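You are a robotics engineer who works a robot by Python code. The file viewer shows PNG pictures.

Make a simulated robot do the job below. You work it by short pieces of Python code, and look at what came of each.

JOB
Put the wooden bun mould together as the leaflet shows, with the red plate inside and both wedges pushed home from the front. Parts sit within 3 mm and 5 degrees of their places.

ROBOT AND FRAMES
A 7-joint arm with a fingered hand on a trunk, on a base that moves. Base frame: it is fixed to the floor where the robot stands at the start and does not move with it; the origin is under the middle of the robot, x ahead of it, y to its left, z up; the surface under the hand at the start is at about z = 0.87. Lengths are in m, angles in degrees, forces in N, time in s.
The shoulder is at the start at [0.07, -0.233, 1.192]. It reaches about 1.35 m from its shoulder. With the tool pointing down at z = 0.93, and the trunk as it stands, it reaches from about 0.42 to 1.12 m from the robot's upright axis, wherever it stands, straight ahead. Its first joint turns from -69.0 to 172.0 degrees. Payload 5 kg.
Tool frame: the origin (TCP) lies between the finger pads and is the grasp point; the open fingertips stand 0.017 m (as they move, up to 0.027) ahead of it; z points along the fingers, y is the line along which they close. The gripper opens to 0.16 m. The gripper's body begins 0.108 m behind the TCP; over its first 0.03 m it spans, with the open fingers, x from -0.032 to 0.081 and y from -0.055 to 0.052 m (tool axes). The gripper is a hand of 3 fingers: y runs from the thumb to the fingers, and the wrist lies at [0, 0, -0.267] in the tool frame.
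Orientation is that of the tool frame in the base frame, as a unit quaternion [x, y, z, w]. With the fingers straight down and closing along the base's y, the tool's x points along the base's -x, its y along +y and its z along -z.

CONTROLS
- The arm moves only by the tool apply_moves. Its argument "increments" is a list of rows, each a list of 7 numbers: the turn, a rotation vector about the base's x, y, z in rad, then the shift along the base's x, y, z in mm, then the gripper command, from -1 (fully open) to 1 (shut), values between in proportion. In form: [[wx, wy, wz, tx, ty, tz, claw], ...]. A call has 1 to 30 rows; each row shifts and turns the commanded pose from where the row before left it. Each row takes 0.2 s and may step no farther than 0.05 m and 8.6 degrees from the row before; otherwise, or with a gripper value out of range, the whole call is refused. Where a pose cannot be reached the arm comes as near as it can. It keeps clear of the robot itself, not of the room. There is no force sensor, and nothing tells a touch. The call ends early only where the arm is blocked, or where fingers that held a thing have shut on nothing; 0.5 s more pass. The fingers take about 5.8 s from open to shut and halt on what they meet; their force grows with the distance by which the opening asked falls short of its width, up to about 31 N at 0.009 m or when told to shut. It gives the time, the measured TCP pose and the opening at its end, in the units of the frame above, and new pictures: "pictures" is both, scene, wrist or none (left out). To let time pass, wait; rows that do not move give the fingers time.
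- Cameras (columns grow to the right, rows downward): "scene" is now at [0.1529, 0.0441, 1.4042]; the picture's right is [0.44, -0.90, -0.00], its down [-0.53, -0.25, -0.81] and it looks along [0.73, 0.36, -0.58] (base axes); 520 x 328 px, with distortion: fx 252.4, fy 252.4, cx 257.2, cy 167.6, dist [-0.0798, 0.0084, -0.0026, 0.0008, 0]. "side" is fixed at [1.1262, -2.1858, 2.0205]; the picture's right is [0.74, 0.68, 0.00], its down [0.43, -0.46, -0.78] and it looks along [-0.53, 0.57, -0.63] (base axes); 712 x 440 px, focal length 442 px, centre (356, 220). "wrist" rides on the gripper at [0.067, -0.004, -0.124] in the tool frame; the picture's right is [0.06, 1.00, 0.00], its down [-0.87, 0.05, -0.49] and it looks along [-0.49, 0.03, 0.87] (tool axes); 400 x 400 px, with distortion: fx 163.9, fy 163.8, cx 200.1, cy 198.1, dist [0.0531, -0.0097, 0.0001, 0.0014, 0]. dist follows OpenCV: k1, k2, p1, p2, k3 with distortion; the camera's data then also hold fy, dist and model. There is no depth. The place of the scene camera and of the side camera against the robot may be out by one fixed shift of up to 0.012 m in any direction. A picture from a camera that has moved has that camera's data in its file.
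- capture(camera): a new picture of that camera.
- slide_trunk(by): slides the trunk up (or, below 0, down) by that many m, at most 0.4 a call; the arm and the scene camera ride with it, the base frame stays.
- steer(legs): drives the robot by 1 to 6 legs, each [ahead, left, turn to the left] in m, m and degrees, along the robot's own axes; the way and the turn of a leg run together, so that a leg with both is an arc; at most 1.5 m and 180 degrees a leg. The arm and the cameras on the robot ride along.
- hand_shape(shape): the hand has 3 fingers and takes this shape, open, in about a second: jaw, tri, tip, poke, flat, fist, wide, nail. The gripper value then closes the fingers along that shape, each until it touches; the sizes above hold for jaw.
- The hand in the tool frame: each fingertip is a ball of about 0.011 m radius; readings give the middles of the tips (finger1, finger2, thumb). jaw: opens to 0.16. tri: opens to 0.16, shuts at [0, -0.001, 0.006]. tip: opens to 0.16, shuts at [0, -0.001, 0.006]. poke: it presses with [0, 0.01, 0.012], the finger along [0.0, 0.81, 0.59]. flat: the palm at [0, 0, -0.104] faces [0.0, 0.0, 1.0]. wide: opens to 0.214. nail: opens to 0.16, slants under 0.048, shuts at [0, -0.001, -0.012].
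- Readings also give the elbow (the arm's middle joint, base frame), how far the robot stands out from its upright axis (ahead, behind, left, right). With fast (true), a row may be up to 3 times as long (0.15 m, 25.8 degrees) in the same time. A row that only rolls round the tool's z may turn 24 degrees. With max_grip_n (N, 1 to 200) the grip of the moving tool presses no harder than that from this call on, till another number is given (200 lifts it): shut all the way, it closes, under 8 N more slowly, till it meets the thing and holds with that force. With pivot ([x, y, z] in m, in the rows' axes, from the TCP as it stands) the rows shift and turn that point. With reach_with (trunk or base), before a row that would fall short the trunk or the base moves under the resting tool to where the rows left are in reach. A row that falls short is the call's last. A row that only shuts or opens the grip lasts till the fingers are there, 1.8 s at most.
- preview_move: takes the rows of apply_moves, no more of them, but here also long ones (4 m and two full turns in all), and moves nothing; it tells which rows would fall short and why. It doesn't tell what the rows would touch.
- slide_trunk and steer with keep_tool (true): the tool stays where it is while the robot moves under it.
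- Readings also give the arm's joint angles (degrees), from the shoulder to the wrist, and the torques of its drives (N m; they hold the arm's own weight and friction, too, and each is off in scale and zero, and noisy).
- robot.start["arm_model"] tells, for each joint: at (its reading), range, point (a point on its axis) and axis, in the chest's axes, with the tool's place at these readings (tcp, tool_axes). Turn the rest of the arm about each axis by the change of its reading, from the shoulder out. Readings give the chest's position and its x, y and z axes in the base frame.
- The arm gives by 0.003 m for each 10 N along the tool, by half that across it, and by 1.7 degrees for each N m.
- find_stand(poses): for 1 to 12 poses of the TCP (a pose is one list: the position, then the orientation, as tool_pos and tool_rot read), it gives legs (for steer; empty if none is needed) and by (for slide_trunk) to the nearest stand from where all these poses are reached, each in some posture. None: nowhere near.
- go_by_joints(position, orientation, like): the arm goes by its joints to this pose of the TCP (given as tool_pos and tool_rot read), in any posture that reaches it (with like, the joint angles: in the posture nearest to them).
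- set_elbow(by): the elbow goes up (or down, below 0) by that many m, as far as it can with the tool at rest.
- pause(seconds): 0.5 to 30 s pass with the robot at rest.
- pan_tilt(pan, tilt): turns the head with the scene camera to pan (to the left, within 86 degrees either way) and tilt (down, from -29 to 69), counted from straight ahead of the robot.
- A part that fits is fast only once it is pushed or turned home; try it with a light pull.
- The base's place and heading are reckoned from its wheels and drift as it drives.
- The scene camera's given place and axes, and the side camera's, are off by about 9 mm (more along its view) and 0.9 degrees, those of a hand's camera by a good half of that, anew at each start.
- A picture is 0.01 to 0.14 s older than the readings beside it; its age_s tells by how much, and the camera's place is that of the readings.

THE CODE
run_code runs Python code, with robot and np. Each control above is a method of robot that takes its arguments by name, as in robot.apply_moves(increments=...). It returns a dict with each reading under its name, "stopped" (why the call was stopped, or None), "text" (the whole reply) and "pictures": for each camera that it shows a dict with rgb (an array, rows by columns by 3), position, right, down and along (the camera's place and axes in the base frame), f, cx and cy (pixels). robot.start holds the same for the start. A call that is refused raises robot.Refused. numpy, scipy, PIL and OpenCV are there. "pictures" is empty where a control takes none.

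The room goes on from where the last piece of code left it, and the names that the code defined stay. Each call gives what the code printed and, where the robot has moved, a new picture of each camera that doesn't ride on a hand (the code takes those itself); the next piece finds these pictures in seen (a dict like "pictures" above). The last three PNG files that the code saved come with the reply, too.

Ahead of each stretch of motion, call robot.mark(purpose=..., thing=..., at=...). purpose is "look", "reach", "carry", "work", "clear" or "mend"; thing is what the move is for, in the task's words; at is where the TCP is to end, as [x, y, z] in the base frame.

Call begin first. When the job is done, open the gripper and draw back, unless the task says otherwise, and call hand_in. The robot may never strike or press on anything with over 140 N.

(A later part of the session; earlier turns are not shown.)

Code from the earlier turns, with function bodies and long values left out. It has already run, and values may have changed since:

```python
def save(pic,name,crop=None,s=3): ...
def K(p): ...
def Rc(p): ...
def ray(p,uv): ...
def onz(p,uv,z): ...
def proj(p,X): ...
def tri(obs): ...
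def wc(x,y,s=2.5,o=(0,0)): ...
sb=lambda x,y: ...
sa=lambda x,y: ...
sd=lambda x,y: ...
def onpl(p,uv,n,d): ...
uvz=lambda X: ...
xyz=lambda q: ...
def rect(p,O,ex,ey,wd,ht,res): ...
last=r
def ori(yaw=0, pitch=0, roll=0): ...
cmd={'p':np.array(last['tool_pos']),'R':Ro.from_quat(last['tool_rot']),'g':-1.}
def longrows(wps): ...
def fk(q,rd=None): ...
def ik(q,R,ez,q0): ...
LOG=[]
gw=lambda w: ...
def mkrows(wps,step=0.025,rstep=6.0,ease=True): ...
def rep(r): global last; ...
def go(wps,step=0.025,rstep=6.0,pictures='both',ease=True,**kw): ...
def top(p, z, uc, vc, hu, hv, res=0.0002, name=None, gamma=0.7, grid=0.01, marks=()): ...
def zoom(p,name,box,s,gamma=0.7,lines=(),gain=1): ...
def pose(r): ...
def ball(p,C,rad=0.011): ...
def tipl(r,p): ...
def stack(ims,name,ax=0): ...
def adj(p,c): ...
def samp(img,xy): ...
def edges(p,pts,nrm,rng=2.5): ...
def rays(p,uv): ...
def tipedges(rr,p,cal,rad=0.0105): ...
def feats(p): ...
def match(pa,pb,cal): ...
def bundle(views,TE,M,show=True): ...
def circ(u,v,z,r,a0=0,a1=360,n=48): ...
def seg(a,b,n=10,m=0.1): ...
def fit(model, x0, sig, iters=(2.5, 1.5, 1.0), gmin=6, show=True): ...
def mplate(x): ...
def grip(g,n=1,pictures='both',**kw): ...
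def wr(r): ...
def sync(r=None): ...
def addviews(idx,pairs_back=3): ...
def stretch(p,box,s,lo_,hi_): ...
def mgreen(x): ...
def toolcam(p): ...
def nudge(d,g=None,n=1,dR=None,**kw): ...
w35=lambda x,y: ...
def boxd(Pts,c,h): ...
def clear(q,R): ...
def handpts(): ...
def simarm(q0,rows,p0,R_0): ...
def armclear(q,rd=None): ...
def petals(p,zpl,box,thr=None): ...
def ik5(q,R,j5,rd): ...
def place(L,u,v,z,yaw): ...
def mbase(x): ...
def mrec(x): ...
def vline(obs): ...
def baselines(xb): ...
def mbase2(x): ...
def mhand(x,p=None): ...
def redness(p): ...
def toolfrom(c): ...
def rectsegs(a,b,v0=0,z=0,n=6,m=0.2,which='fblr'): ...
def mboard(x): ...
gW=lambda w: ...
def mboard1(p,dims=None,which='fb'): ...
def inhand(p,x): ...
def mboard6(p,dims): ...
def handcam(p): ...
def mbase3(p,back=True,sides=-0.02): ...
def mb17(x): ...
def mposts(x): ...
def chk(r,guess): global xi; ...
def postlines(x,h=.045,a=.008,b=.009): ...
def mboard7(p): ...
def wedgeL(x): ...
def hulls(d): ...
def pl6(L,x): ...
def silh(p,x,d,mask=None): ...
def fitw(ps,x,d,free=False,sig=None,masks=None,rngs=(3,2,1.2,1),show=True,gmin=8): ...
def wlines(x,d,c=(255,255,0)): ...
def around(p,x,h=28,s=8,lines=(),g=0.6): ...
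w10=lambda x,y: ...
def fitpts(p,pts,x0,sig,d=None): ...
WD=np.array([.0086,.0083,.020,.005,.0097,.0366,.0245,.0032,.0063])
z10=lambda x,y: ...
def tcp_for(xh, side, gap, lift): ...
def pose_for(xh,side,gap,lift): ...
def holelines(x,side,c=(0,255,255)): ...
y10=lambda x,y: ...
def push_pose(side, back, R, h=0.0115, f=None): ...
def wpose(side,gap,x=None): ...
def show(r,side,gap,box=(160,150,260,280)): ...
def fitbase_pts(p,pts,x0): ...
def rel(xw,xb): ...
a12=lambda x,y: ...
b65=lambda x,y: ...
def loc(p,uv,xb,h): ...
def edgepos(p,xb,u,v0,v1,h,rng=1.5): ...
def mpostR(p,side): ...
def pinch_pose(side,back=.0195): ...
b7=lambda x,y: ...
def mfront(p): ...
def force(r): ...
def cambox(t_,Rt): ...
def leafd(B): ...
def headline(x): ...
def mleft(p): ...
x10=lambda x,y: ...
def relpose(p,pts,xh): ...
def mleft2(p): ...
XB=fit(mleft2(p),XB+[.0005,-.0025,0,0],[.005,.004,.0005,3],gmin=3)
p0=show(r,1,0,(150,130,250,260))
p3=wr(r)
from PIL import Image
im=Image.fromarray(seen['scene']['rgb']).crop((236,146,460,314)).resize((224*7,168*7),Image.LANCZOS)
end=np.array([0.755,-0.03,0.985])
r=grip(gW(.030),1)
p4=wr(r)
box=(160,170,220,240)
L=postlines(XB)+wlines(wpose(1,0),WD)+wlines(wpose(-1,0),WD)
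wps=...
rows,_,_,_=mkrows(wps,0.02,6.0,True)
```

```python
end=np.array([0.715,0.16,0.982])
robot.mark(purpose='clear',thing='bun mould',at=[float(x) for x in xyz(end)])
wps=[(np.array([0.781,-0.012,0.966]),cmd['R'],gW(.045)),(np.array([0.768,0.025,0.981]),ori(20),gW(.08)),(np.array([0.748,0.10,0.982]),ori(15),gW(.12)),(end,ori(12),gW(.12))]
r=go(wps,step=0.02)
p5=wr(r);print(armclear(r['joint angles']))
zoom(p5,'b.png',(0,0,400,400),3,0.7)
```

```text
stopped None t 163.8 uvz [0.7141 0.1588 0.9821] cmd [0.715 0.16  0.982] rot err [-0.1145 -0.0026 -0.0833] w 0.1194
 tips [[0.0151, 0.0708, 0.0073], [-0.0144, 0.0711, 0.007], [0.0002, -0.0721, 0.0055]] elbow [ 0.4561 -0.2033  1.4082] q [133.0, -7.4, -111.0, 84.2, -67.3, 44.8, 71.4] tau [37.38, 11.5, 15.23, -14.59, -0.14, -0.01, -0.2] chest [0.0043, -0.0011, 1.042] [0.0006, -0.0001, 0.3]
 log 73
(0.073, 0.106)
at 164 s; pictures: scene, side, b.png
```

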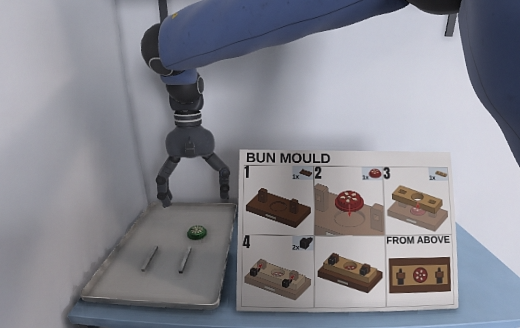

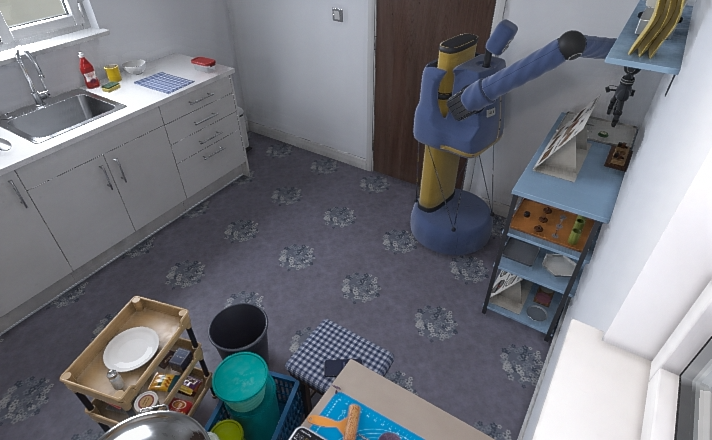

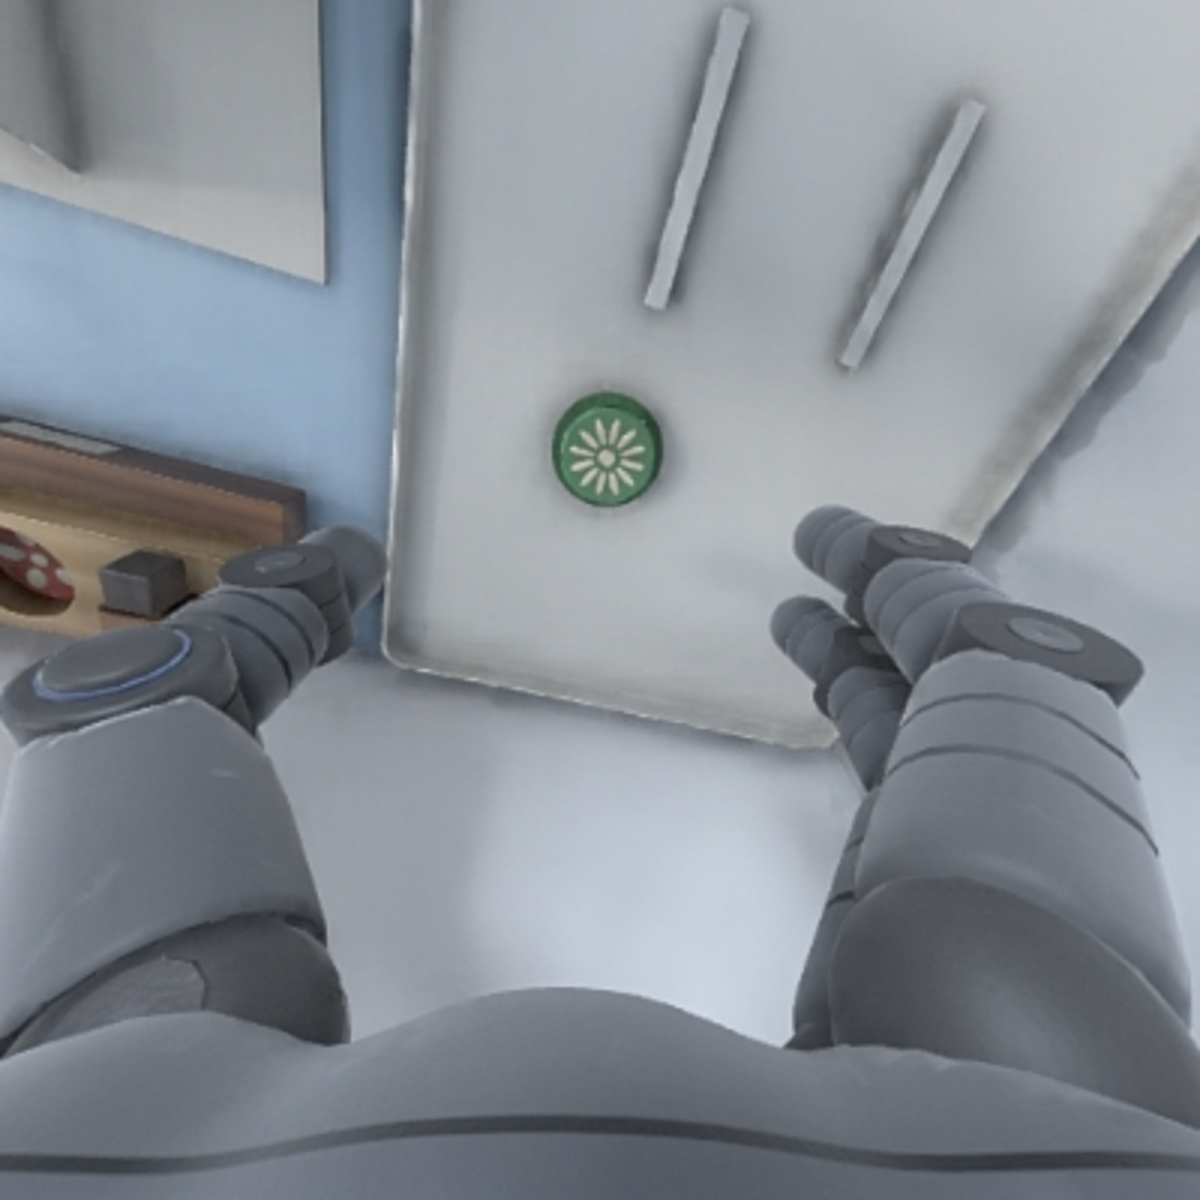

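```python
box=(0,160,90,225)
stack([zoom(p5,None,box,10,0.6,postlines(XB)+wlines(wpose(1,0),WD)),zoom(p5,None,box,10,0.6)],'b.png',1)
print('post front',edgepos(p5,XB,-.008,.052,.062,.045,1.2),'head front',edgepos(p5,XB,-.0085,.055,.065,.042,1.0),'head back',edgepos(p5,XB,-.0255,.055,.065,.042,1.5))
Image.fromarray(seen['side']['rgb']).crop((570,100,660,190)).resize((900,900),Image.LANCZOS).save('a.png')
```

```text
post front -7.92 head front -8.05 head back -26.22
at 164 s; pictures: b.png, a.png
```

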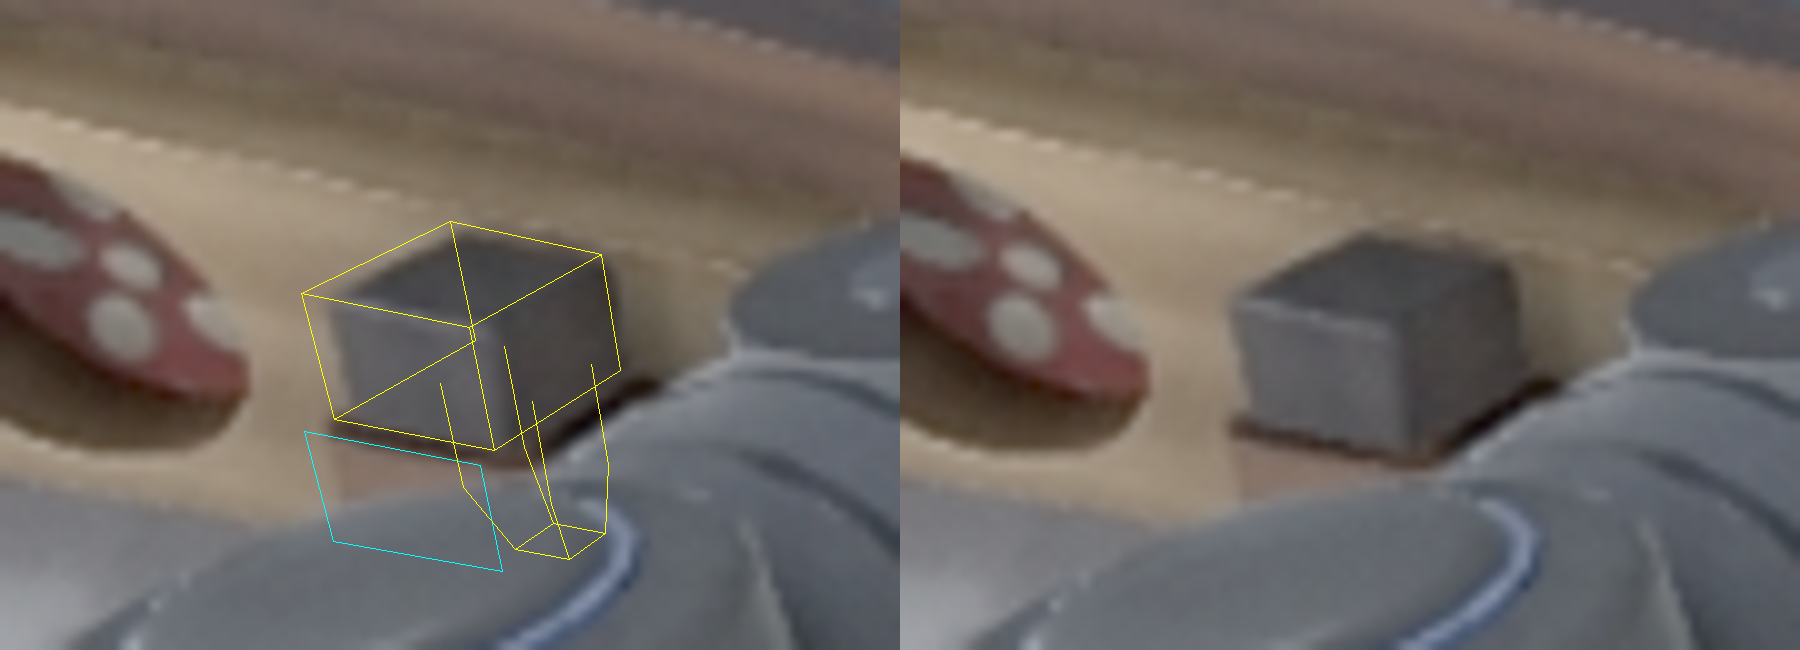

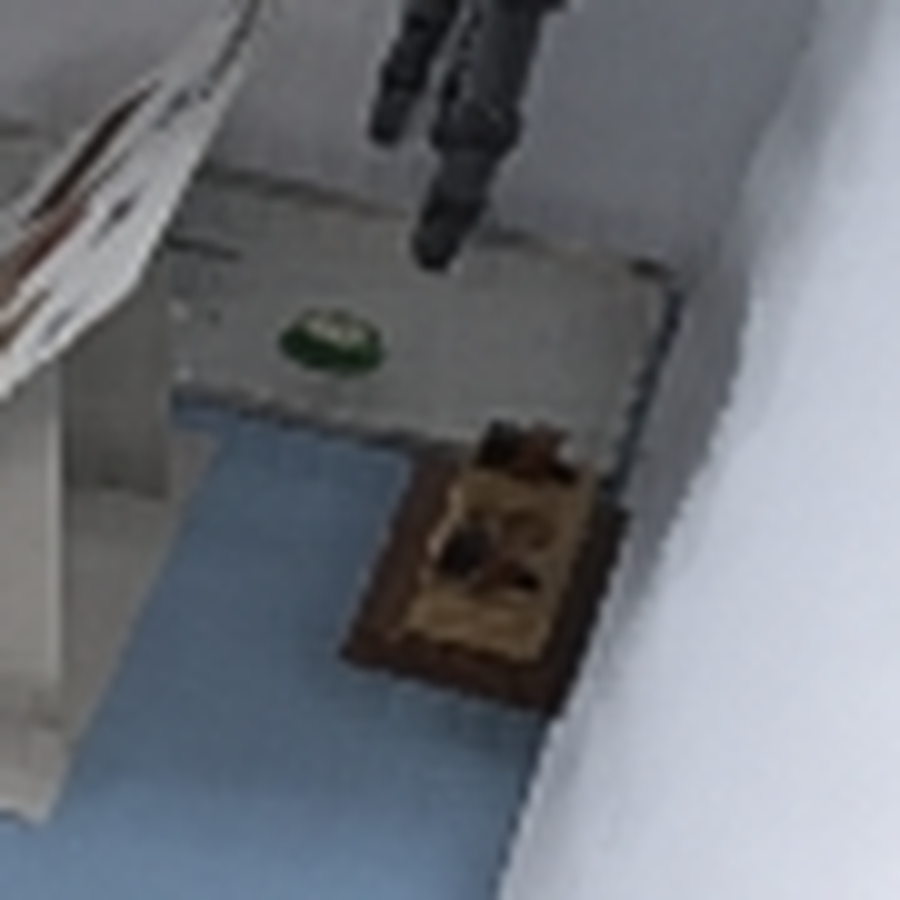

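Request:
hand_in()

```text
Handed in.
```

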